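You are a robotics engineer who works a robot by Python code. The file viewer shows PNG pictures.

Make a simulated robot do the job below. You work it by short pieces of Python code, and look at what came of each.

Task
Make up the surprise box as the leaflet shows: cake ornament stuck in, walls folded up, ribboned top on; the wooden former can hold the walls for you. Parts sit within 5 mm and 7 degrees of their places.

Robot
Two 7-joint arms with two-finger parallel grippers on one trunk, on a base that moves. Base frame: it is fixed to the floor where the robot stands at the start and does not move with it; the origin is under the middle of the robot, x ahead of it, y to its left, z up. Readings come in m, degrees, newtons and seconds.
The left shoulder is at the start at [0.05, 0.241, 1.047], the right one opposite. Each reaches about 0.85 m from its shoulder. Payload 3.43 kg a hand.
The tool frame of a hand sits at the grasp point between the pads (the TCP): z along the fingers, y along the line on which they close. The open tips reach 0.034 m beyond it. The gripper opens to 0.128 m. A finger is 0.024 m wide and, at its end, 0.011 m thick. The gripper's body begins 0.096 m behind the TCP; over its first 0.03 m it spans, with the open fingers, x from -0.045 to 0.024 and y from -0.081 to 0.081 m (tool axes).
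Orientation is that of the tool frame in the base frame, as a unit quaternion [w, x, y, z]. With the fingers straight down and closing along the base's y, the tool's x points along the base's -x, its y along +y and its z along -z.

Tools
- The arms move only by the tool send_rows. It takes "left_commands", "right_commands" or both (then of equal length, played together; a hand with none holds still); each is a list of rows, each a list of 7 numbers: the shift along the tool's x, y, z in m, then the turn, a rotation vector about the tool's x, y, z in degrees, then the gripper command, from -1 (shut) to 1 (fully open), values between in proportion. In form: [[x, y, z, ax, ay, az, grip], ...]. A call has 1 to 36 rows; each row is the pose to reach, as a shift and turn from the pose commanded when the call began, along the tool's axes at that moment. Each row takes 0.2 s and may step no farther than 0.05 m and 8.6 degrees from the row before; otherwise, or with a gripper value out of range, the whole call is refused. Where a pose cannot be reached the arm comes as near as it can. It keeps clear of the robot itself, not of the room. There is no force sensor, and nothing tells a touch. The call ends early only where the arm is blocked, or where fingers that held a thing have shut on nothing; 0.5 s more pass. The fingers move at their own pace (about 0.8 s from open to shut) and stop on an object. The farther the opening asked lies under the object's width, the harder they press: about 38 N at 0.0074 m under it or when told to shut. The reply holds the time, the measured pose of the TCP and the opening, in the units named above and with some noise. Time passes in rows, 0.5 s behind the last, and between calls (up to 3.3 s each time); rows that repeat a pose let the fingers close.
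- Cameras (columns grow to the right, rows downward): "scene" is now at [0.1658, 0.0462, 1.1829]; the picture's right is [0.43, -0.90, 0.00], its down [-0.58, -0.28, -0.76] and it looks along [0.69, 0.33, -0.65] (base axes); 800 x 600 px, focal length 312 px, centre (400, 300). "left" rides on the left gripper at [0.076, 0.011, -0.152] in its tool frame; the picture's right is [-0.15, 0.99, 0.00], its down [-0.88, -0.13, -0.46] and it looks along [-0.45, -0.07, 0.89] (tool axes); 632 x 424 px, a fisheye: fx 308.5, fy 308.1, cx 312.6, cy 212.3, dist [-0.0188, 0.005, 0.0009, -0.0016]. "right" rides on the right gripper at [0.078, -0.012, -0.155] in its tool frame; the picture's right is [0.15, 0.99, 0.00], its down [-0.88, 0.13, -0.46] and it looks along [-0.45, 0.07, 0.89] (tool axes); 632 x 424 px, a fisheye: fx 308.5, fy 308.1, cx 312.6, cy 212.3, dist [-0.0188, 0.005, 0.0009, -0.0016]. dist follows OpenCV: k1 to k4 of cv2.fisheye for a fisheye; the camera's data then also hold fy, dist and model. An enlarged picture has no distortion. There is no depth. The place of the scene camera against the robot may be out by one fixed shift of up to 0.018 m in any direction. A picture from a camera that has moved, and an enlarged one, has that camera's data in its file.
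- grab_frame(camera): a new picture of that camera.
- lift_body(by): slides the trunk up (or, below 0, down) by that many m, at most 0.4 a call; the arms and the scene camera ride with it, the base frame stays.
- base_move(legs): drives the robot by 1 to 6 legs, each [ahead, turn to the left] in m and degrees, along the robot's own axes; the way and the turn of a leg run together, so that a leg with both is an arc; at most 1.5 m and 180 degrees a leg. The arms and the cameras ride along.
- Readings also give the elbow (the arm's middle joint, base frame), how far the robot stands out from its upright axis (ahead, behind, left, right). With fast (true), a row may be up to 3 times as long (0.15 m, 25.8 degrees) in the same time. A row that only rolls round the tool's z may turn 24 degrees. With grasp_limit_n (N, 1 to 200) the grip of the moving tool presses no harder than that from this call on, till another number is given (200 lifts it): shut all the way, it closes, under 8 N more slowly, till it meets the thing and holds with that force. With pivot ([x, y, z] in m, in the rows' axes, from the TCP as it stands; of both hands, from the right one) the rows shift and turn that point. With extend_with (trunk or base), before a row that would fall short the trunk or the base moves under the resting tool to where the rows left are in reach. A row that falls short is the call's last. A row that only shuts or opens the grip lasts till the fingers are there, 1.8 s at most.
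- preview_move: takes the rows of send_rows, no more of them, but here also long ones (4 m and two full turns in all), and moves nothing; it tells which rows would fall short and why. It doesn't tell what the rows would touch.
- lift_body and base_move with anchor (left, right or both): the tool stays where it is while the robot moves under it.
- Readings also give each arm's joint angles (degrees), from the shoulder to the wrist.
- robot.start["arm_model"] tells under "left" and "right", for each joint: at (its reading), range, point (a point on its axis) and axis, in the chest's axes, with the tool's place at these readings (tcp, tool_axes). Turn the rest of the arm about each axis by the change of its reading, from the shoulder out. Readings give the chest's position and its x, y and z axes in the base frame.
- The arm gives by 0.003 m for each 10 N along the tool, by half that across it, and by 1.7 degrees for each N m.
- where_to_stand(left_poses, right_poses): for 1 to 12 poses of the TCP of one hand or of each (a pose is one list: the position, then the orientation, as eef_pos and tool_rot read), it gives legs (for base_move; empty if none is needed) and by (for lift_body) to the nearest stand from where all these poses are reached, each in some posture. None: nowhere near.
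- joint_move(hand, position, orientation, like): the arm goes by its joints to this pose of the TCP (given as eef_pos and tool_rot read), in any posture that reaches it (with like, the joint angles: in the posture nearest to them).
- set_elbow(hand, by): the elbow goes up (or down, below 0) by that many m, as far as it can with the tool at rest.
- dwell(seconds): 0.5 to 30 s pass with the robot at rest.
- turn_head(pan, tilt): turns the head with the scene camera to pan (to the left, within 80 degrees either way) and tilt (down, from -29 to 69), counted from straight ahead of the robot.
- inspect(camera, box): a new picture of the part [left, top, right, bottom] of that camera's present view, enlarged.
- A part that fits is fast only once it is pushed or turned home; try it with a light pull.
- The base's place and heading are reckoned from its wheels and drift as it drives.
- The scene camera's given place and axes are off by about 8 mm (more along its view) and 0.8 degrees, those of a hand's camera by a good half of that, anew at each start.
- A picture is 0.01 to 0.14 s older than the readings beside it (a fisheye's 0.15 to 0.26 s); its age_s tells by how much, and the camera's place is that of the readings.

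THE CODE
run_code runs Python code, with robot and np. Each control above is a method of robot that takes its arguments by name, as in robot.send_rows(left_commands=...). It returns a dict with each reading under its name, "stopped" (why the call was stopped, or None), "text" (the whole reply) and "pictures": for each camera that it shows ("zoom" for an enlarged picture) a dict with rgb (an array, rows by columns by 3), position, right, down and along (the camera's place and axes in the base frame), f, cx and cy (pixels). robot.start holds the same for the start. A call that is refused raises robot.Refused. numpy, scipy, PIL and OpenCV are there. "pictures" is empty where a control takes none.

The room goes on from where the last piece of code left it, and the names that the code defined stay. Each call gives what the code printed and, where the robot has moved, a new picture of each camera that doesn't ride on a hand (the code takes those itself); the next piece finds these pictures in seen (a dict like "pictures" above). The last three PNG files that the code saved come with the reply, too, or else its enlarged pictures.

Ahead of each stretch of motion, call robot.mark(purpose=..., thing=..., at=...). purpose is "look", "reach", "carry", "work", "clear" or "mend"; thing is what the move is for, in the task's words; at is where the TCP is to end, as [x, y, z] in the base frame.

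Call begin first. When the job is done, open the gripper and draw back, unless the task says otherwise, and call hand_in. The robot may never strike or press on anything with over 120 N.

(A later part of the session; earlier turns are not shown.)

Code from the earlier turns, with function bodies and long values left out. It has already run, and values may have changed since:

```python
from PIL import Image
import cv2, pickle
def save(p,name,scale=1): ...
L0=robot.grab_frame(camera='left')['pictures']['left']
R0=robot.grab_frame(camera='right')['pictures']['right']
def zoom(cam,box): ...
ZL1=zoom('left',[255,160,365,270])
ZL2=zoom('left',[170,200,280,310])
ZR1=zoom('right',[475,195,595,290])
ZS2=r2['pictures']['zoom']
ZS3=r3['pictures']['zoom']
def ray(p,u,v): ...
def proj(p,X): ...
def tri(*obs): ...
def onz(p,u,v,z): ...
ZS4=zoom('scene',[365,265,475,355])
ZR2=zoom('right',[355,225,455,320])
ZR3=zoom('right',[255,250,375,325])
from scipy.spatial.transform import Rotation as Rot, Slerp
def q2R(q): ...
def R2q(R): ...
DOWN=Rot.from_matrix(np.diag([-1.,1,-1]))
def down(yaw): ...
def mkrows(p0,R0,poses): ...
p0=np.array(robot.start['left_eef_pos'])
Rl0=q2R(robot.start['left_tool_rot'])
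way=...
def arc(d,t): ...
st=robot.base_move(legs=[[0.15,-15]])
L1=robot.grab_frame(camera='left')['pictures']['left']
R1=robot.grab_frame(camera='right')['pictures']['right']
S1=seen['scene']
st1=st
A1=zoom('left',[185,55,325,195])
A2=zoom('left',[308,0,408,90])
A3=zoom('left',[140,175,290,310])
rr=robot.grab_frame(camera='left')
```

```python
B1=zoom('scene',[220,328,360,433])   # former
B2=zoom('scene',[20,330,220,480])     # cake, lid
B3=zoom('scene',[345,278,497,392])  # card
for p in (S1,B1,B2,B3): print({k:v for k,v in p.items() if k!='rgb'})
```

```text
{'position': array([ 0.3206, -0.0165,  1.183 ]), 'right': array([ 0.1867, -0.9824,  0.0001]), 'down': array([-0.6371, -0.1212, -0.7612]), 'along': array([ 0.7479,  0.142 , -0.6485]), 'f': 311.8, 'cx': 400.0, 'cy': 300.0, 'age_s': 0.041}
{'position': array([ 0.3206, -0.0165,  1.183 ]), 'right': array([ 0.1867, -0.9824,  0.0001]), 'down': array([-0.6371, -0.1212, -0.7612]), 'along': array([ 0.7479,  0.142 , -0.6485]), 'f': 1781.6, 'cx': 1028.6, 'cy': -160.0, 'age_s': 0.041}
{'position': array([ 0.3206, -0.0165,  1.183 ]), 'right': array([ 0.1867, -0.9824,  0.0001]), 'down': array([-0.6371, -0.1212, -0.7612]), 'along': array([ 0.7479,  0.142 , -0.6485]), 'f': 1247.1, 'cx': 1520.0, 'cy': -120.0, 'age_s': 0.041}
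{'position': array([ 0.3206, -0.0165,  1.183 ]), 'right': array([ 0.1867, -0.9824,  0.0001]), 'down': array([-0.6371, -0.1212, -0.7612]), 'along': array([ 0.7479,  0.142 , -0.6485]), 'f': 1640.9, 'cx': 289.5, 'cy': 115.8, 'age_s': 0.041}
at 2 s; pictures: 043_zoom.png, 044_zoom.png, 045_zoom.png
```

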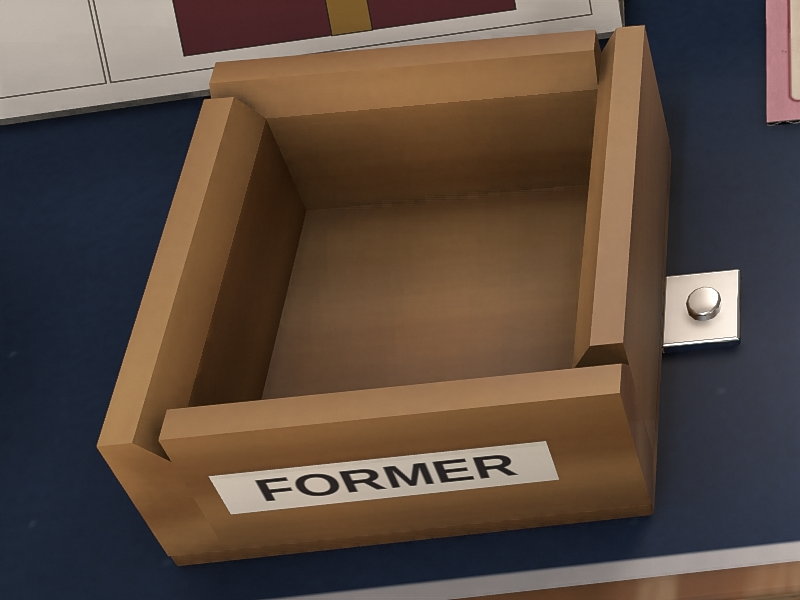

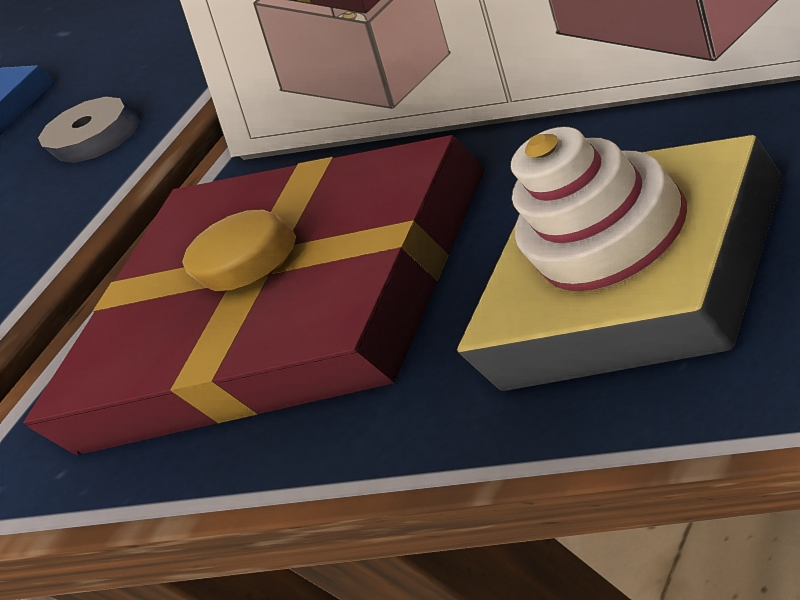

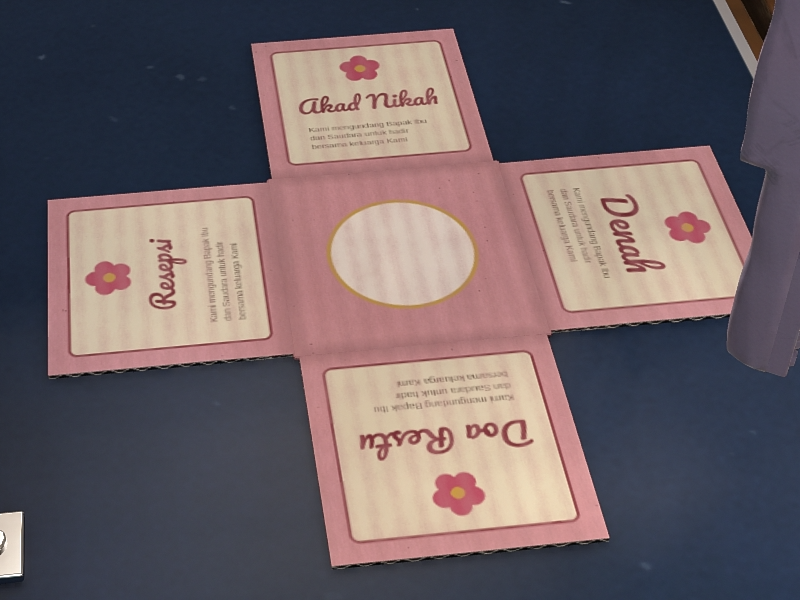

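```python
C1=zoom('right',[468,110,578,220])   # former
C2=zoom('right',[560,88,632,165])     # cake, lid
C3=zoom('right',[330,175,490,320])  # card
for p in (R1,C1,C2,C3): print({k:v for k,v in p.items() if k!='rgb'})
```

```text
{'position': array([ 0.4253, -0.1267,  1.1595]), 'right': array([0.1132, 0.9936, 0.0001]), 'down': array([ 0.8841, -0.1008,  0.4562]), 'along': array([ 0.4532, -0.0515, -0.8899]), 'f': 308.5, 'cx': 312.6, 'cy': 212.3, 'fy': 308.1, 'dist': array([-0.0188,  0.005 ,  0.0009, -0.0016]), 'model': 'fisheye', 'age_s': 0.204}
{'position': array([ 0.4253, -0.1267,  1.1595]), 'right': array([0.1132, 0.9936, 0.0001]), 'down': array([ 0.8841, -0.1008,  0.4562]), 'along': array([ 0.4532, -0.0515, -0.8899]), 'f': 893.0, 'cx': -494.9, 'cy': 517.9, 'age_s': 0.204}
{'position': array([ 0.4253, -0.1267,  1.1595]), 'right': array([0.1132, 0.9936, 0.0001]), 'down': array([ 0.8841, -0.1008,  0.4562]), 'along': array([ 0.4532, -0.0515, -0.8899]), 'f': 325.6, 'cx': -66.5, 'cy': 698.2, 'age_s': 0.204}
{'position': array([ 0.4253, -0.1267,  1.1595]), 'right': array([0.1132, 0.9936, 0.0001]), 'down': array([ 0.8841, -0.1008,  0.4562]), 'along': array([ 0.4532, -0.0515, -0.8899]), 'f': 1001.1, 'cx': -57.0, 'cy': 175.6, 'age_s': 0.204}
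at 2 s; pictures: 046_zoom.png, 047_zoom.png, 048_zoom.png
```

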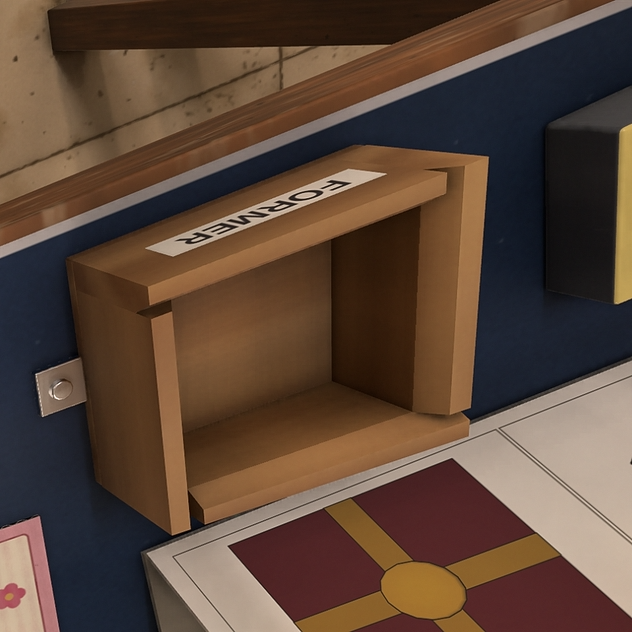

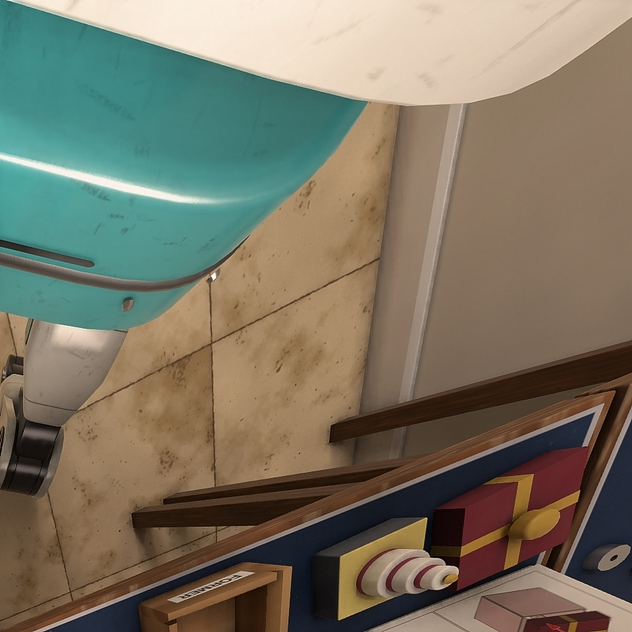

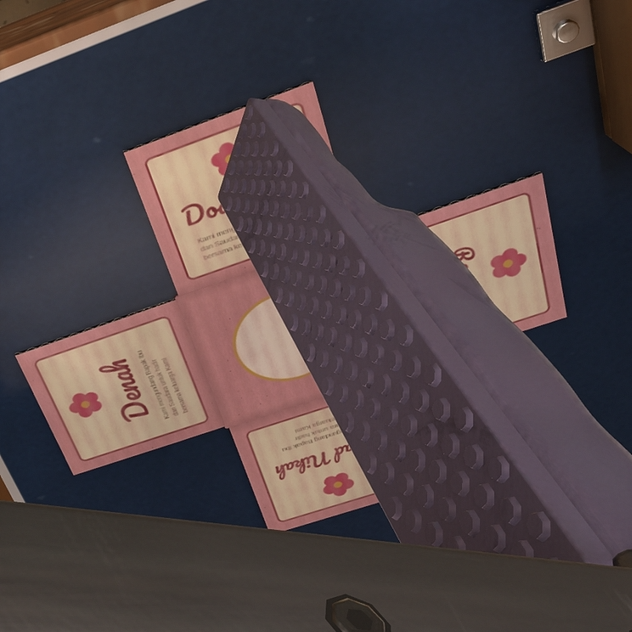

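```python
from scipy.optimize import least_squares
P0=dict(zt=0.757,cx=0.735,cy=0.024,cyaw=17.6,cw=0.0425,cL=0.127,cf=0.11,ct=0.003,
 fx=0.565,fy=0.197,fyaw=17.6,O=0.059,I=0.046,T=0.051,H=0.055,Hc=0.042,Hf=0.005,
 sx=0.515,sy=0.357,syaw=23,sh=0.038,sH=0.027,kx=0.515,ky=0.357,kz=0.084,
 lx=0.487,ly=0.487,lyaw=22,lh=0.05,lH=0.023)
def loc(x,y,yaw,a,b,z):
    c,s=np.cos(np.radians(yaw)),np.sin(np.radians(yaw));return np.array([x+c*a-s*b,y+s*a+c*b,z])
_cc={}
def pt(P,name):
    o,e=name.split(':')
    if e not in _cc:_cc[e]=compile(e,'','eval')
    a,b,h=eval(_cc[e],{},P)
    if o=='k': return np.array([P['kx']+a,P['ky']+b,P['zt']+h])
    return loc(P[o+'x'],P[o+'y'],P[o+'yaw'],a,b,P['zt']+h)
OBS=[] # (pic, cam, view, {name:uv})
OBS.append((B1,'S','S1',{'f:-O,O,H':(97,446),'f:-O,-O,H':(621,393),'f:O,-O,H':(645,26),'f:O,O,H':(215,63),'f:-O,T,H':(132,443),'f:I,O,H':(204,99),'f:I,T,H':(233,97),'f:-O,I,H':(159,439),'f:-T,I,H':(167,409),'f:-T,-O,H':(622,364),'f:-I,-O,H':(624,343),'f:-I,-T,H':(590,346),'f:O,-T,H':(616,28),'f:O,-I,H':(596,30),'f:-O,O,0':(177,565),'f:-O,-O,0':(654,514),'f:I,I,Hf':(305,209),'f:I,I,Hc':(266,119)}))
OBS.append((A1,'L','L1',{'f:-O,O,H':(327,59),'f:-O,-O,H':(59,343),'f:O,-O,H':(337,611),'f:O,O,H':(598,385),'f:-O,T,H':(307,79),'f:I,O,H':(571,352),'f:I,T,H':(551,370),'f:-O,I,H':(295,94),'f:-T,-O,H':(79,362),'f:-I,-O,H':(94,376),'f:O,-I,H':(364,587),'f:I,-I,Hf':(357,512)}))
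OBS.append((C1,'R','R1',{'f:-O,O,H':(489,156),'f:-O,-O,H':(148,286),'f:O,-O,H':(171,535),'f:O,O,H':(469,436),'f:-O,T,H':(464,165),'f:I,O,H':(471,408),'f:I,T,H':(450,415),'f:-O,I,H':(447,172),'f:-T,I,H':(446,193),'f:-T,-O,H':(149,305),'f:-I,-O,H':(150,318),'f:-I,-T,H':(172,311),'f:O,-T,H':(190,529),'f:O,-I,H':(204,524),'f:I,I,Hf':(333,381),'f:-O,-O,0':(66,260),'f:-O,O,0':(361,145)}))
OBS.append((ZS4,'S','S0',{'f:-O,O,H':(152,369),'f:-O,-O,H':(620,416),'f:O,-O,H':(631,124),'f:O,O,H':(226,90),'f:-O,O,0':(162,516),'f:-O,-O,0':(600,562),'f:I,I,Hf':(268,254),'f:I,I,Hc':(268,150)}))
OBS.append((ZL2,'L','L0',{'f:-O,O,H':(323,179),'f:O,O,H':(532,474),'f:-O,O,0':(368,89),'f:O,O,0':(555,364),'f:I,-I,Hf':(274,446),'f:I,O,H':(510,444),'f:I,T,H':(488,451)}))
OBS.append((ZR2,'R','R0',{'f:-O,-O,H':(197,211),'f:-O,-O,0':(151,97),'f:-T,-O,H':(198,236),'f:-I,-O,H':(199,252),'f:-I,-T,H':(229,250)}))
cn=dict(frontL='c:-cL,cw,ct',frontR='c:-cL,-cw,ct',leftF='c:-cw,cL,ct',leftB='c:cw,cL,ct',backL='c:cL,cw,ct',backR='c:cL,-cw,ct',rightB='c:cw,-cL,ct',rightF='c:-cw,-cL,ct',ff='c:-cf,0,ct',fl='c:0,cf,ct',fb='c:cf,0,ct',fr='c:0,-cf,ct')
def cd(**k): return {cn[a]:b for a,b in k.items()}
OBS.append((B3,'S','S1',cd(frontL=(332,567),frontR=(609,539),leftF=(48,375),leftB=(48,200),backL=(251,43),backR=(454,29),rightB=(709,146),ff=(458,493),fl=(108,278),fb=(360,69),fr=(688,227))))
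OBS.append((A3,'L','L1',cd(frontL=(188,89),frontR=(67,207),leftF=(477,111),leftB=(613,244),backL=(602,451),rightB=(250,520),ff=(168,184),fl=(510,208),fb=(511,468))))
OBS.append((C3,'R','R1',cd(frontL=(313,82),frontR=(124,152),leftF=(542,173),leftB=(566,317),rightF=(15,355),rightB=(74,475),fl=(508,263),fr=(85,404),fb=(339,484))))
OBS.append((ZS3,'S','S0',cd(frontL=(478,405),frontR=(643,421),rightF=(759,328),rightB=(717,237),backR=(557,154),leftB=(319,205),leftF=(319,289),ff=(553,383),fl=(352,247),fr=(700,277))))
OBS.append((ZR3,'R','R0',cd(frontR=(53,238),frontL=(310,206),leftF=(585,371),ff=(191,273))))
sFL,sFR,sBR,sBL='s:-sh,sh,sH','s:-sh,-sh,sH','s:sh,-sh,sH','s:sh,sh,sH'
lFL,lFR,lBR,lBL='l:-lh,lh,lH','l:-lh,-lh,lH','l:lh,-lh,lH','l:lh,lh,lH'
OBS.append((A2,'L','L1',{sFL:(309,13),sFR:(63,311),sBR:(276,560),sBL:(522,305),'k:0,0,kz':(336,269)}))
OBS.append((B2,'S','S1',{sFL:(457,350),sFR:(701,309),sBR:(754,135),'s:-sh,sh,0':(501,391),'s:-sh,-sh,0':(733,350),lFL:(24,423),lFR:(356,350),lBR:(452,135),lBL:(174,189),'l:-lh,-lh,0':(393,382),'l:-lh,lh,0':(78,455)}))
OBS.append((ZS2,'S','S0',{sFL:(460,396),sFR:(697,405),sBR:(738,253),sBL:(522,245),lFL:(67,382),lFR:(357,380),lBR:(423,201),lBL:(165,205),'l:-lh,-lh,0':(371,428),'k:0,0,kz':(578,186)}))
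OBS.append((ZL1,'L','L0',{sFL:(372,188),sFR:(114,327),sBR:(270,540),sBL:(515,418),lFR:(531,140),'l:-lh,-lh,0':(523,110),'k:0,0,kz':(315,490)}))
OBS.append((ZR1,'R','R0',{sFL:(215,257),sFR:(69,283),sBR:(63,387),lFL:(468,209),lFR:(279,254),lBR:(261,381),lBL:(434,343),'l:-lh,-lh,0':(247,234)}))
def corr(p,m,v=None,od=None):
    Rm=np.stack([p['right'],p['down'],p['along']],1);pos=np.array(p['position'],float)
    if v is not None: m=m+v
    pos=pos+Rm@m[:3];Rm=Rm@Rot.from_rotvec(m[3:],degrees=True).as_matrix()
    if od is not None:
        Rz=Rot.from_euler('z',od[2],degrees=True).as_matrix();pos=Rz@pos+[od[0],od[1],0];Rm=Rz@Rm
    q=dict(p);q.update(position=pos,right=Rm[:,0],down=Rm[:,1],along=Rm[:,2]);return q
EXTRA=[]
def solve(verbose=True):
    global P,M,V,OD
    keys=list(P0);views=sorted({o[2] for o in OBS});n=len(keys)
    def un(x):
        P=dict(zip(keys,x[:n]));M={c:x[n+6*i:n+6*i+6] for i,c in enumerate('LRS')};od=x[n+18:n+21]
        V={v:x[n+21+6*i:n+27+6*i] for i,v in enumerate(views)};return P,M,V,od
    def res(x,detail=False):
        P,M,V,od=un(x);r=[]
        for p,c,v,o in OBS:
            q=corr(p,M[c],V[v],od if v[1:]=='0' else None)
            e=proj(q,np.array([pt(P,k) for k in o]))-np.array(list(o.values()))
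            if detail: print(v,'rms %.2f'%np.sqrt((e**2).mean()),[(k,np.round(ee,1)) for k,ee in zip(o,e) if np.abs(ee).max()>2.5])
            r.append(e.ravel()/1.0)
        for c in 'LR': r.append(M[c]/np.array([.003]*3+[.3]*3))
        r.append(M['S']/np.array([.012]*3+[.6]*3));r.append(od/[.003,.003,.3])
        for v in views: r.append(V[v]/np.array([.0005]*3+[.08]*3))
        r.append(np.array([(P['ct']-.003)/.001]))
        for f in EXTRA: r.append(f(P,M,V))
        return np.concatenate(r)
    x0=np.concatenate([[P0[k] for k in keys],np.zeros(21+6*len(views))])
    s=least_squares(res,x0,x_scale='jac',loss='soft_l1',f_scale=2)
    P,M,V,OD=un(s.x);sd=np.sqrt(np.diag(np.linalg.pinv(s.jac.T@s.jac)))
    if verbose:
        res(s.x,True)
        print({k:'%.4f±%.4f'%(P[k],sd[i]) for i,k in enumerate(keys)});print(M,OD);print(sd[n:n+6]);print(V)
solve()
```

```text
S1 rms 0.66 []
L1 rms 0.85 []
R1 rms 0.87 [('f:-O,O,0', array([-4., -1.]))]
S0 rms 0.98 []
L0 rms 0.95 []
R0 rms 0.58 []
S1 rms 0.58 []
L1 rms 0.65 []
R1 rms 0.52 []
S0 rms 0.59 []
R0 rms 0.68 []
L1 rms 0.85 []
S1 rms 0.87 []
S0 rms 0.77 []
L0 rms 0.98 []
R0 rms 0.72 []
{'zt': '0.7489±0.0048', 'cx': '0.7407±0.0035', 'cy': '0.0124±0.0024', 'cyaw': '16.7562±0.2091', 'cw': '0.0432±0.0004', 'cL': '0.1287±0.0011', 'cf': '0.1069±0.0009', 'ct': '0.0005±0.0004', 'fx': '0.5721±0.0027', 'fy': '0.1890±0.0025', 'fyaw': '16.7935±0.2085', 'O': '0.0597±0.0005', 'I': '0.0460±0.0004', 'T': '0.0518±0.0004', 'H': '0.0562±0.0005', 'Hc': '0.0459±0.0005', 'Hf': '0.0049±0.0003', 'sx': '0.5207±0.0027', 'sy': '0.3569±0.0034', 'syaw': '21.9504±0.2235', 'sh': '0.0390±0.0003', 'sH': '0.0280±0.0004', 'kx': '0.5202±0.0027', 'ky': '0.3567±0.0034', 'kz': '0.0857±0.0009', 'lx': '0.4883±0.0029', 'ly': '0.4843±0.0043', 'lyaw': '25.8372±0.2277',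 'lh': '0.0483±0.0004', 'lH': '0.0227±0.0003'}
{'L': array([ 0.0003,  0.0005, -0.0068,  0.1209,  0.2113,  0.2706]), 'R': array([-0.0006, -0.0008,  0.0057,  0.0702,  0.3581,  0.0395]), 'S': array([ 0.0076,  0.0031,  0.0002, -0.5393,  0.0986,  0.6039])} [ 0.0015 -0.0011  0.0404]
[0.0029 0.0023 0.0035 0.0915 0.1379 0.1921]
{'L0': array([-0.0002,  0.0003,  0.    , -0.0004, -0.0031, -0.0565]), 'L1': array([ 0.0002, -0.0003, -0.0002,  0.0089,  0.0173,  0.0789]), 'R0': array([-0.0001,  0.0002,  0.0003, -0.0358,  0.0202, -0.0063]), 'R1': array([ 0.0001, -0.0002, -0.0002,  0.0412,  0.0019,  0.0091]), 'S0': array([-0.0005,  0.0001, -0.0004, -0.0144, -0.0116,  0.027 ]), 'S1': array([ 0.0005, -0.0001,  0.0004,  0.0056,  0.0134, -0.0171])}
at 2 s; pictures: none, as the robot has not moved
```

```python
F1=zoom('scene',[100,120,300,270])
F2=zoom('left',[160,170,250,260])
F3=zoom('left',[370,145,460,235])
pL=np.array(st['left_eef_pos']);RL=q2R(st['left_tool_rot'])
def overlay(p,pts,name,lines=(),col=(0,255,0),scale=1,rad=2):
    im=p['rgb'].copy()
    if scale!=1: im=cv2.resize(im,None,fx=scale,fy=scale,interpolation=cv2.INTER_CUBIC)
    S=lambda uv:np.round(((uv+0.5)*scale-0.5)*16).astype(np.int32)
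    if len(pts):
        for uv in proj(p,np.array(pts)): cv2.circle(im,tuple(map(int,S(uv))),rad*16,col,1,cv2.LINE_AA,4)
    for l in lines: cv2.polylines(im,[S(proj(p,np.array(l)))],False,col,1,cv2.LINE_AA,4)
    Image.fromarray(im).save(name)
ln=[]
for s in (-1,1):
    for zz in (0.034,0.014,-0.006,-0.026,-0.046,-0.066):
        ln.append([pL+RL.apply([x,s*y,zz]) for x,y in [(-.012,.064),(.012,.064),(.012,.075),(-.012,.075),(-.012,.064)]])
overlay(corr(F1,M['S'],V['S1']),[],'o1.png',ln,scale=1.5)
overlay(corr(F2,M['L'],V['L1']),[],'o2.png',ln)
overlay(corr(F3,M['L'],V['L1']),[],'o3.png',ln)
```

```text
at 2 s; pictures: o1.png, o2.png, o3.png
```

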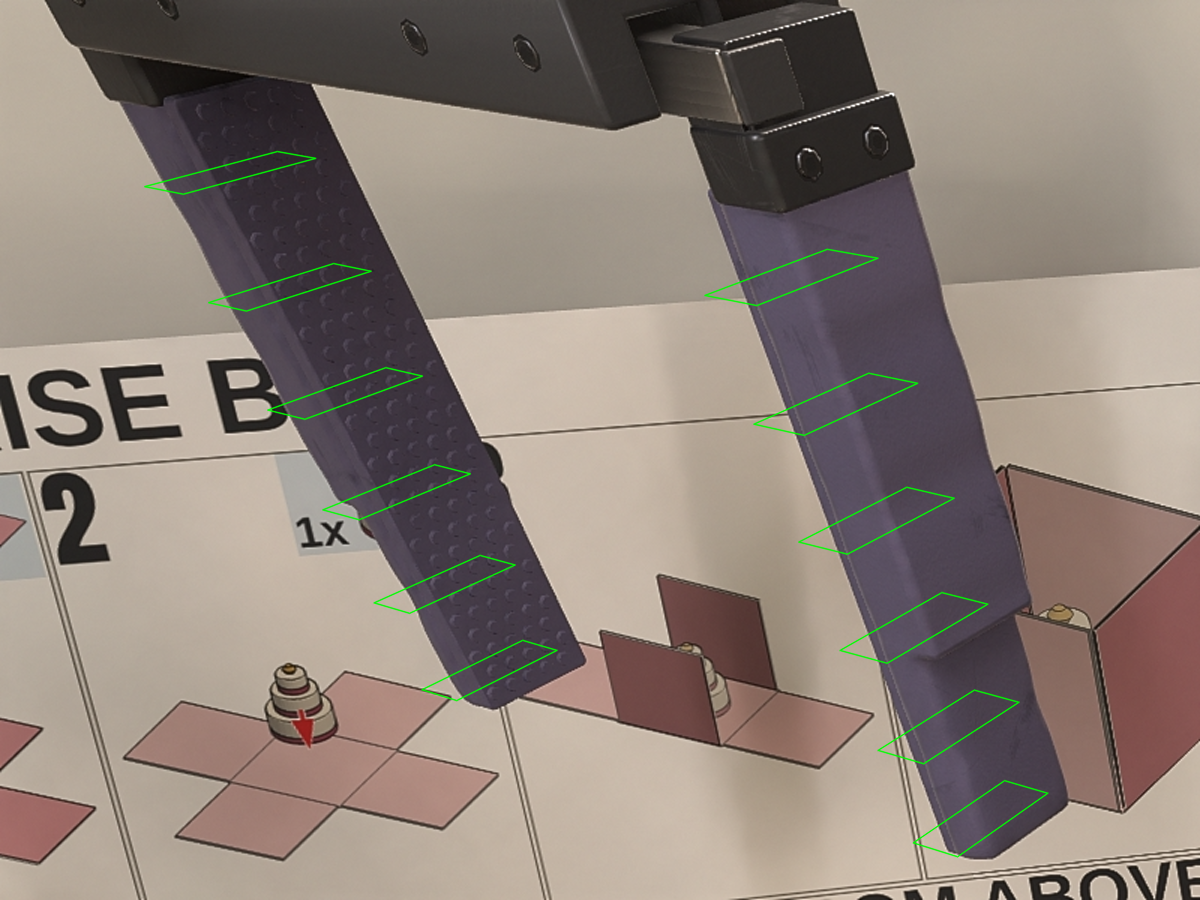

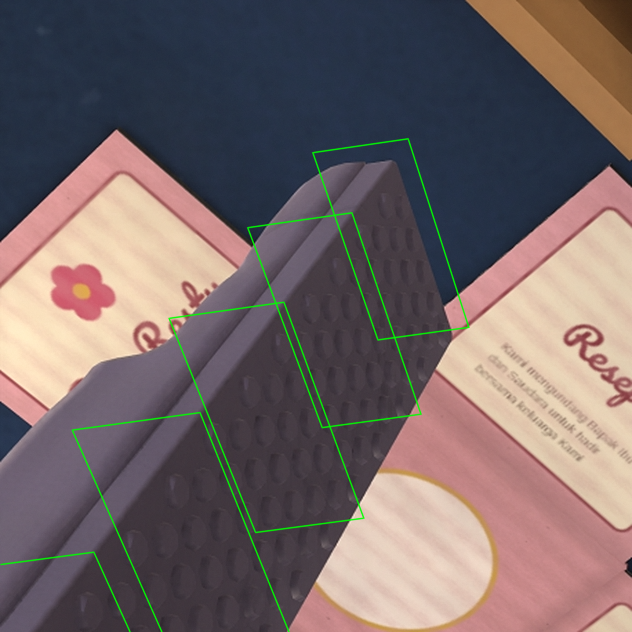

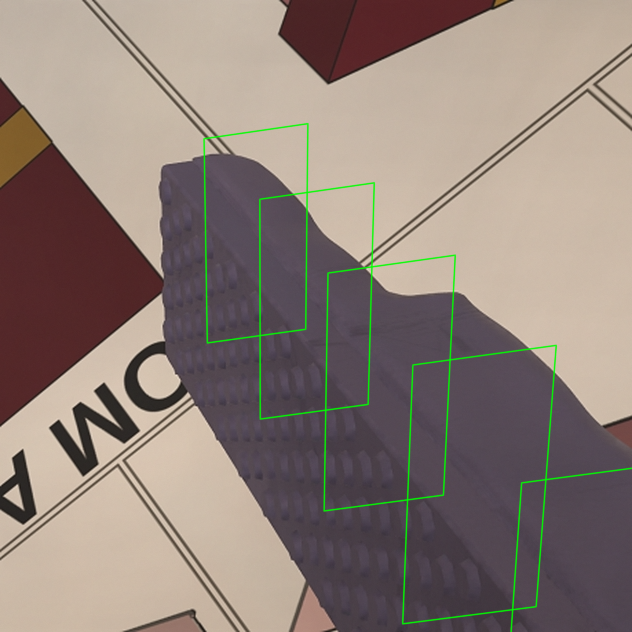

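```python
F4=zoom('right',[150,145,240,235])
F5=zoom('right',[375,170,465,260])
F6=zoom('scene',[160,190,300,295])
```

```text
at 2 s; pictures: 052_zoom.png, 053_zoom.png, 054_zoom.png
```

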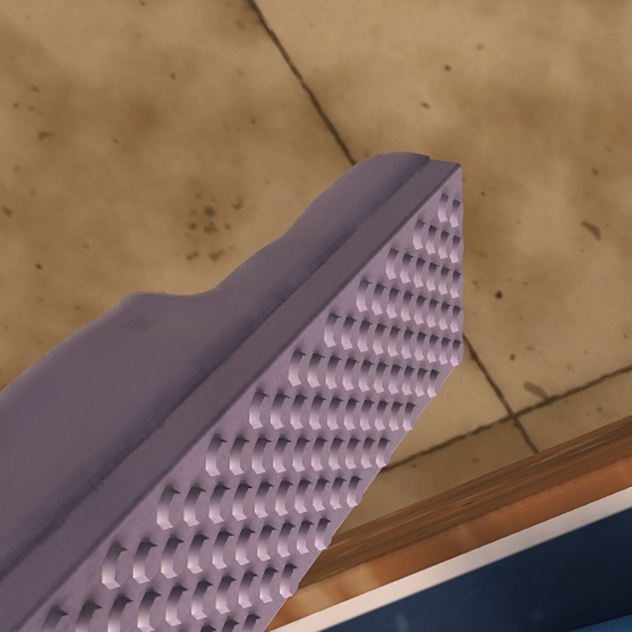

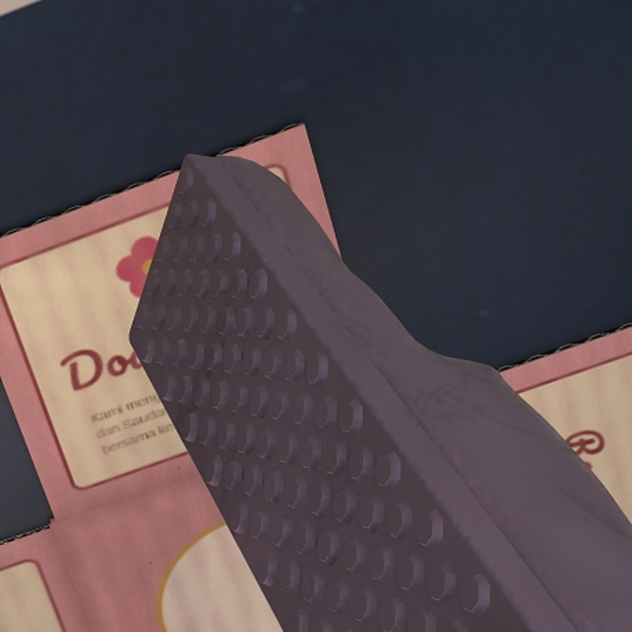

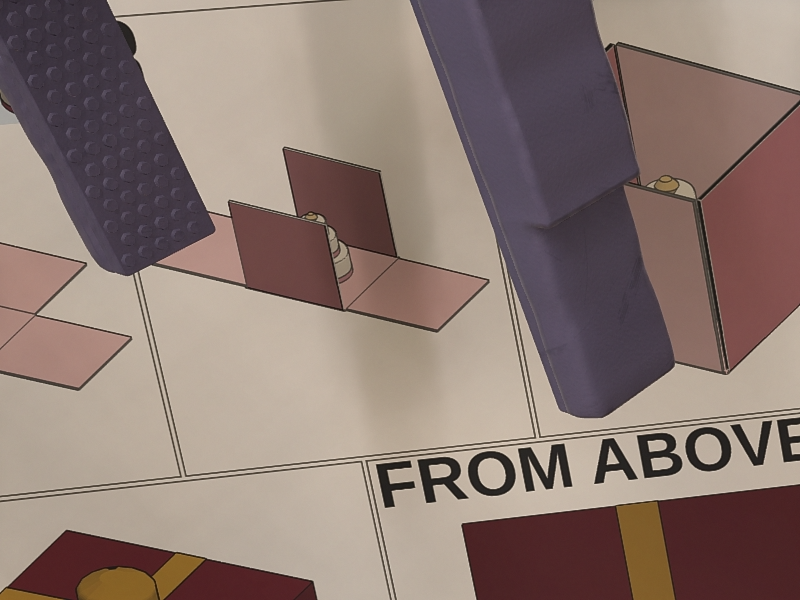

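```python
def camR(p): return Rot.from_matrix(np.stack([p['right'],p['down'],p['along']],1))
for h,prs in (('left',[(robot.start,L0),(st1,L1)]),('right',[(robot.start,R0),(st1,R1)])):
    for s,p in prs:
        Rt=q2R(s[h+'_tool_rot']);print(h,s[h+'_tool_rot'],Rt.inv().apply(p['position']-np.array(s[h+'_eef_pos'])),(Rt.inv()*camR(p)).as_euler('ZXZ',degrees=True))
```

```text
left [0.001, -0.001, 1.0, 0.0] [ 0.0741  0.011  -0.1514] [ -81.4809   27.0298 -179.9498]
left [0.001, 0.13, 0.992, 0.0] [ 0.0758  0.0122 -0.1518] [-81.5564  27.0497 179.9154]
right [-0.001, 0.001, 1.0, 0.0] [ 0.0782 -0.0105 -0.1548] [ -98.542    27.1843 -179.9282]
right [0.0, 0.13, 0.991, 0.001] [ 0.076  -0.01   -0.1553] [-98.2374  27.1386 179.7645]
at 2 s; pictures: none, as the robot has not moved
```

```python
MP={'L':np.array([0.076,0.011,-0.152]),'R':np.array([0.078,-0.0117,-0.155])}
MR={'L':Rot.from_euler('ZXZ',[-81.5,27.14,180],degrees=True),'R':Rot.from_euler('ZXZ',[-98.5,27.14,180],degrees=True)}
def tool_of(p,c):
    Rt=camR(p)*MR[c].inv();return np.array(p['position'])-Rt.apply(MP[c]),Rt
def yaw_of(R): return (R*DOWN.inv()).as_euler('zyx',degrees=True)
for p,c in ((L0,'L'),(L1,'L'),(R0,'R'),(R1,'R')):
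    t,R_=tool_of(p,c);print(t,yaw_of(R_))
P0.update(P);P0.update(pw=0.0115,ph=0.064,pz=0.034)
TL1=tool_of(L1,'L');TR1=tool_of(R1,'R')
def fing(P,M,V):
    r=[]
    for p,c,T,o in [(F2,'L',TL1,[(1,-1,396,160),(-1,-1,453,338)]),(F3,'L',TL1,[(1,1,162,165),(-1,1,167,358)]),
                    (F4,'R',TR1,[(1,-1,462,164),(-1,-1,461,361)]),(F5,'R',TR1,[(1,1,186,153),(-1,1,128,337)]),
                    (F6,'S',TL1,[(1,1,130,276),(-1,1,215,232),(1,-1,560,410)])]:
        q=corr(p,M[c],V['S1'] if c=='S' else None)
        for a,b,u,v in o:
            r+=list((proj(q,T[0]+T[1].apply([a*P['pw'],b*P['ph'],P['pz']]))[0]-[u,v])/(3 if c=='S' else 2))
    r+=[(P['ph']-0.0642)/0.0003,(P['pz']-0.034)/0.0004]
    return np.array(r)
EXTRA[:]=[fing]
solve()
```

```text
[0.3752 0.3813 1.0178] [ 0.0508 -0.0089  0.0389]
[0.6092 0.2535 1.0182] [-14.8003  -0.0154  -0.0145]
[ 0.3726 -0.0218  1.0048] [-0.1365  0.0756  0.039 ]
[ 0.5037 -0.1356  1.0045] [-14.9998  -0.0012   0.0071]
S1 rms 0.67 []
L1 rms 0.84 []
R1 rms 0.88 [('f:-O,O,0', array([-4. , -1.1]))]
S0 rms 0.98 []
L0 rms 0.94 []
R0 rms 0.56 []
S1 rms 0.58 []
L1 rms 0.64 []
R1 rms 0.49 []
S0 rms 0.58 []
R0 rms 0.65 []
L1 rms 0.85 []
S1 rms 0.87 []
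S0 rms 0.78 []
L0 rms 1.00 []
R0 rms 0.73 []
{'zt': '0.7501±0.0009', 'cx': '0.7398±0.0009', 'cy': '0.0168±0.0004', 'cyaw': '16.7852±0.0827', 'cw': '0.0435±0.0001', 'cL': '0.1296±0.0003', 'cf': '0.1076±0.0003', 'ct': '0.0004±0.0004', 'fx': '0.5699±0.0005', 'fy': '0.1946±0.0004', 'fyaw': '16.8298±0.0812', 'O': '0.0602±0.0001', 'I': '0.0464±0.0001', 'T': '0.0522±0.0001', 'H': '0.0566±0.0002', 'Hc': '0.0462±0.0004', 'Hf': '0.0049±0.0003', 'sx': '0.5180±0.0005', 'sy': '0.3637±0.0006', 'syaw': '21.9893±0.1155', 'sh': '0.0393±0.0001', 'sH': '0.0282±0.0003', 'kx': '0.5175±0.0005', 'ky': '0.3635±0.0006', 'kz': '0.0864±0.0005', 'lx': '0.4853±0.0006', 'ly': '0.4920±0.0009', 'lyaw': '25.8728±0.1232', 'lh': '0.0486±0.0001', 'lH': '0.0229±0.0003', 'pw': '0.0117±0.0001', 'ph': '0.0643±0.0002', 'pz': '0.0340±0.0004'}
{'L': array([ 0.0049, -0.0019, -0.0128,  0.1206,  0.2414,  0.2351]), 'R': array([ 0.0019, -0.002 ,  0.0007,  0.0553,  0.3925,  0.0654]), 'S': array([ 0.0031,  0.0018, -0.005 , -0.5331,  0.0727,  0.5917])} [0.0012 0.0003 0.0588]
[0.0005 0.0004 0.0007 0.09   0.1094 0.0746]
{'L0': array([-0.0002,  0.0004,  0.    , -0.0153, -0.009 , -0.0408]), 'L1': array([ 0.0002, -0.0002, -0.0003,  0.0047,  0.0194,  0.0877]), 'R0': array([-0.0001,  0.0002,  0.0002, -0.0313,  0.0191, -0.0414]), 'R1': array([ 0.0002, -0.0003, -0.0002,  0.0479,  0.0136, -0.0295]), 'S0': array([-0.0005,  0.0001, -0.0004, -0.0145, -0.0059,  0.0321]), 'S1': array([ 0.0005, -0.0001,  0.0004,  0.0058,  0.0071, -0.0222])}
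at 2 s; pictures: none, as the robot has not moved
```

```python
def circ(x,y,z,r,n=48):
    t=np.linspace(0,2*np.pi,n+1);return np.stack([x+r*np.cos(t),y+r*np.sin(t),z+0*t],1)
def cp(p,v): return corr(p,M[v[0]],V.get(v),OD if v[1:]=='0' else None)
zb=P['zt']+P['sH']
tiers=[(0.0235,0,0.0195),(0.0168,0.0195,0.0365),(0.0108,0.0365,0.0515)]
ln=[circ(P['kx'],P['ky'],zb+h,r) for r,a,b in tiers for h in (a,b)]
zl=P['zt']+P['lH']
ln+=[circ(P['lx'],P['ly'],zl+h,0.015) for h in (0.0,0.013)]
def crop(p,b):
    q=dict(p);q['rgb']=p['rgb'][b[1]:b[3],b[0]:b[2]].copy();q['cx']=p['cx']-b[0];q['cy']=p['cy']-b[1];return q
overlay(crop(cp(ZS2,'S0'),[170,160,720,400]),[],'o1.png',ln,scale=2.5)
overlay(crop(cp(ZL1,'L0'),[180,260,460,540]),[],'o2.png',ln,scale=2.5)
overlay(crop(cp(ZR1,'R0'),[60,240,460,420]),[],'o3.png',ln,scale=3.5)
```

```text
at 2 s; pictures: o1.png, o2.png, o3.png
```

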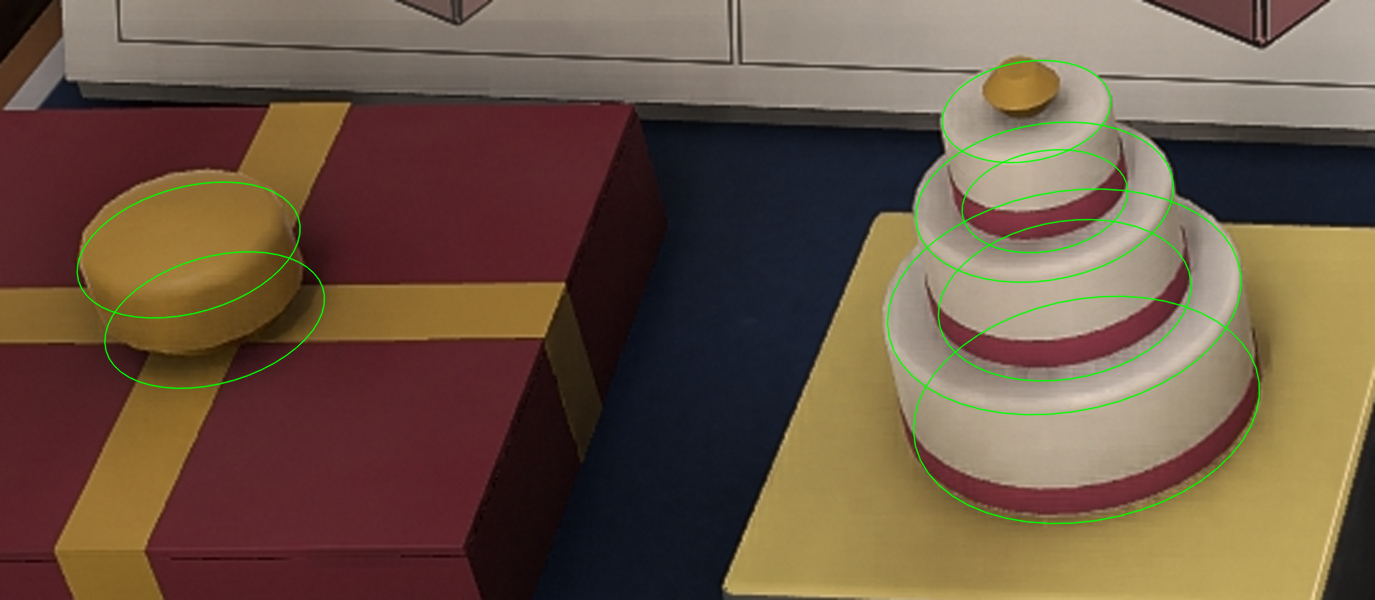

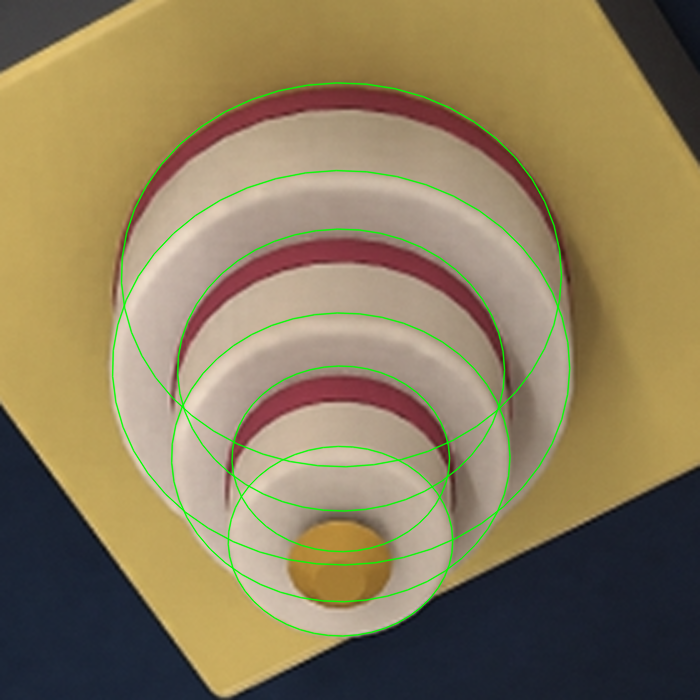

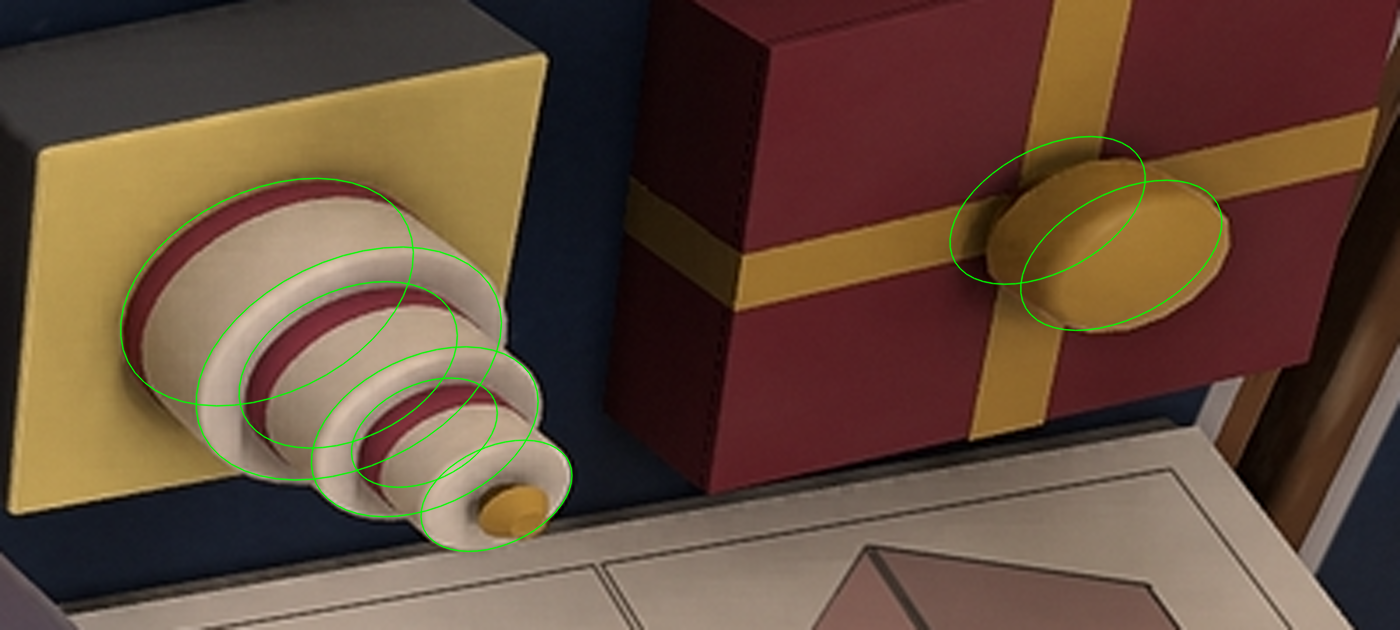

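```python
from scipy.interpolate import BSpline
CMD=dict(p=np.array([0.6091,0.2531,1.0183]),R=down(-14.87),g=1.0)
LOG=[]
def G(w): return float(np.clip(w/0.064-1,-1,1))
def plan(ctrl,R=None,g=None,n=None,v=0.16,rot_by=1.0,g_span=(0,1)):
    pts=np.array([CMD['p']]+[np.array(c,float) for c in ctrl]);k=min(2,len(pts)-1)
    kn=np.r_[[0]*k,np.linspace(0,1,len(pts)-k+1),[1]*k];c=BSpline(kn,pts,k)(np.linspace(0,1,400))
    s=np.r_[0,np.cumsum(np.linalg.norm(np.diff(c,axis=0),axis=1))];Ln=s[-1]
    R=CMD['R'] if R is None else R;g=CMD['g'] if g is None else g
    if n is None: n=max(2,int(np.ceil(Ln/v/0.2)))
    sl=Slerp([0,1],Rot.concatenate([CMD['R'],R]));out=[]
    for i in range(1,n+1):
        t=i/n;u=0.3*t+0.7*(3*t*t-2*t**3)
        p=np.array([np.interp(u*Ln,s,c[:,j]) for j in range(3)]) if Ln>1e-9 else pts[-1]
        out.append((p,sl(min(1,u/rot_by)),CMD['g']+(g-CMD['g'])*float(np.clip((u-g_span[0])/(g_span[1]-g_span[0]),0,1))))
    return out
def go(poses,**kw):
    global st
    rows=mkrows(CMD['p'],CMD['R'],poses)
    for r in rows: r[6]=float(np.clip(r[6],-1,1))
    pv=robot.preview_move(left_commands=rows)['text']
    if 'every row' not in pv: print('PREVIEW',pv);raise RuntimeError('not in reach')
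    st=robot.send_rows(left_commands=rows,**kw)
    CMD.update(p=poses[-1][0],R=poses[-1][1],g=poses[-1][2])
    p=robot.grab_frame(camera='left')['pictures']['left'];t,Rt=tool_of(p,'L')
    LOG.append((CMD['p'].copy(),np.array(st['left_eef_pos']),t))
    print('stopped',st['stopped'],'t',st['t'],'\ncmd',CMD['p'],yaw_of(CMD['R']),'\nread',st['left_eef_pos'],yaw_of(q2R(st['left_tool_rot'])),'\ncam',t,yaw_of(Rt),'\nwidth',st['left_width'],'q',st['left_joint angles'],'chest',st['chest position'])
    return p
robot.mark(purpose='reach',thing='cake ornament',at=[0.5175,0.3635,0.835])
L2=go(plan([(0.5175,0.3635,0.97),(0.5175,0.3635,0.885)],R=down(16.8),g=G(0.062),n=8,rot_by=0.9))
D1=zoom('left',[230,130,400,300])
D2=zoom('left',[410,50,600,240])
D3=zoom('left',[15,125,205,315])
save(L2,'L2.png',2);save(D1,'D1.png');save(D2,'D2.png');
```

```text
stopped None t 3.9 
cmd [0.5175 0.3635 0.885 ] [16.8  0.  -0. ] 
read [0.5175, 0.3638, 0.8857] [16.5518  0.0165  0.1134] 
cam [0.5179 0.3643 0.884 ] [16.6534  0.0499  0.152 ] 
width 0.062 q [45.8, 118.3, -44.2, 125.9, 108.6, -83.0, 46.0] chest [0.1493, -0.0177, 1.0472]
at 4 s; pictures: scene, L2.png, D1.png, D2.png
```

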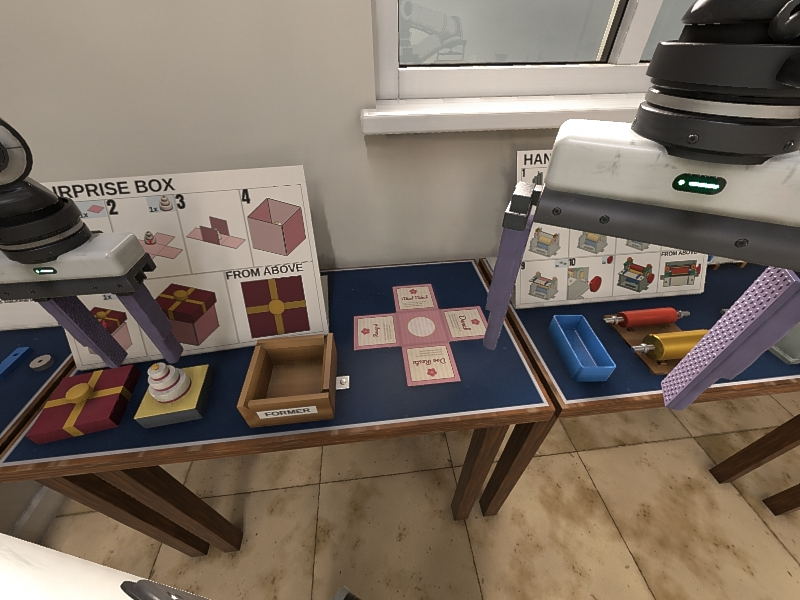

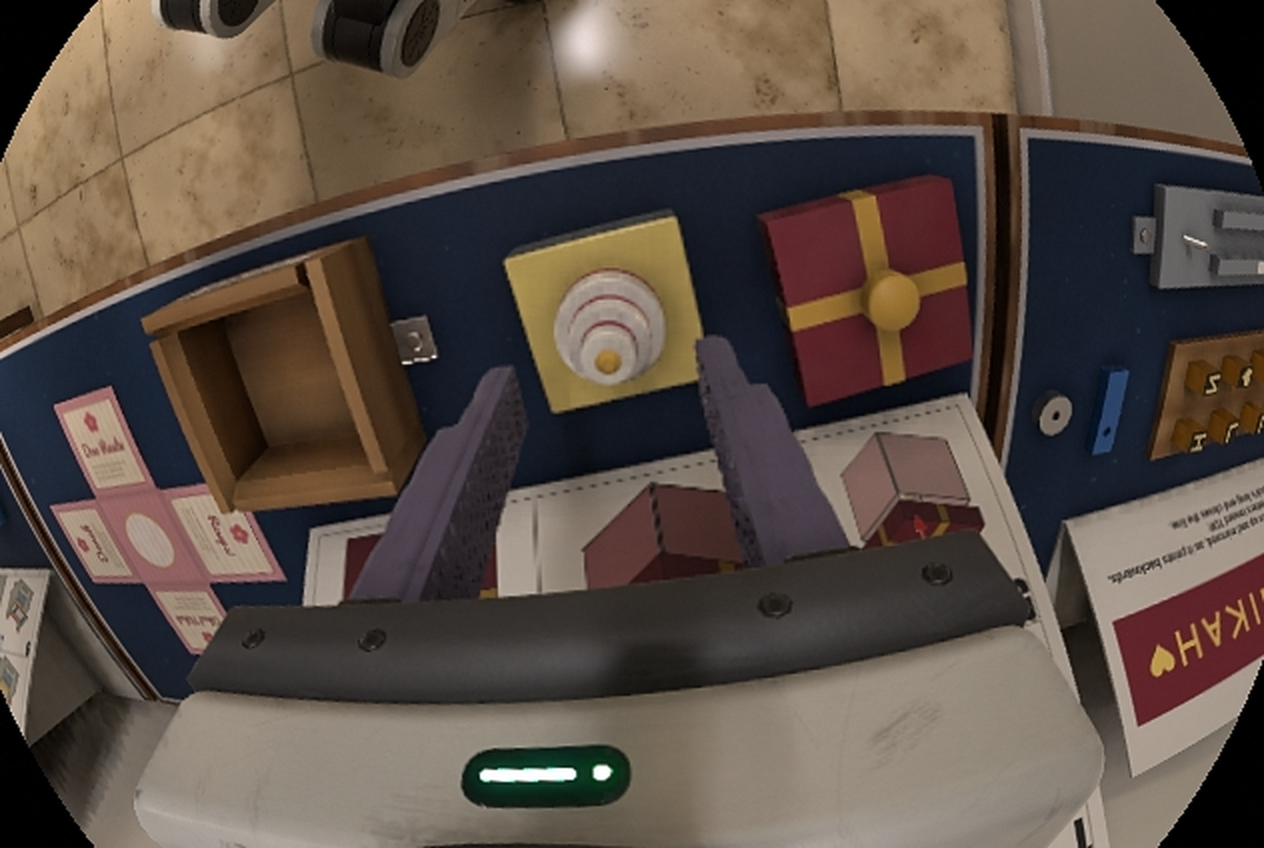

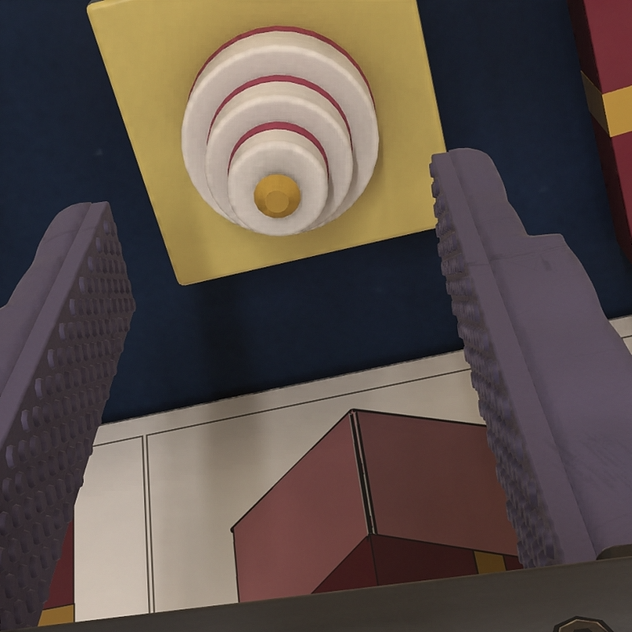

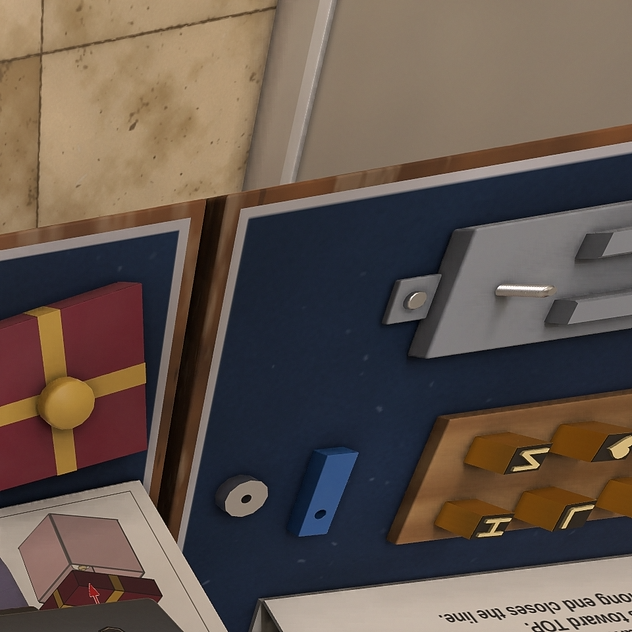

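```python
D1=zoom('left',[243,97,363,217])
D2=zoom('left',[370,83,495,208])
D3=zoom('left',[66,110,220,264])
def sq(x,y,yaw,h,z): return [loc(x,y,yaw,a*h,b*h,z) for a,b in [(1,1),(1,-1),(-1,-1),(-1,1),(1,1)]]
for p,names in ((D1,[sFL,sFR,sBR,sBL,'k:0,0,kz']),(D2,[lFL,lFR,lBR,lBL]),(D3,['f:-O,O,H','f:-O,-O,H','f:O,-O,H','f:O,O,H','f:-O,O,0','f:I,-I,Hf'])):
    print({n:np.round(proj(cp(p,'L2'),pt(P,n))[0],1) for n in names})
```

```text
{'s:-sh,sh,sH': array([497.2,  80.2]), 's:-sh,-sh,sH': array([ 55.8, 194.6]), 's:sh,-sh,sH': array([188. , 586.9]), 's:sh,sh,sH': array([580.3, 496.9]), 'k:0,0,kz': array([324.4, 468.3])}
{'l:-lh,lh,lH': array([510.9,  78.7]), 'l:-lh,-lh,lH': array([ 63.4, 225. ]), 'l:lh,-lh,lH': array([138. , 596.2]), 'l:lh,lh,lH': array([523.9, 487.5])}
{'f:-O,O,H': array([431.4, 171.7]), 'f:-O,-O,H': array([ 51.6, 234.7]), 'f:O,-O,H': array([253.5, 553. ]), 'f:O,O,H': array([566.8, 510.1]), 'f:-O,O,0': array([509.9, 142.1]), 'f:I,-I,Hf': array([353.3, 446.7])}
at 4 s; pictures: 062_zoom.png, 063_zoom.png, 064_zoom.png
```

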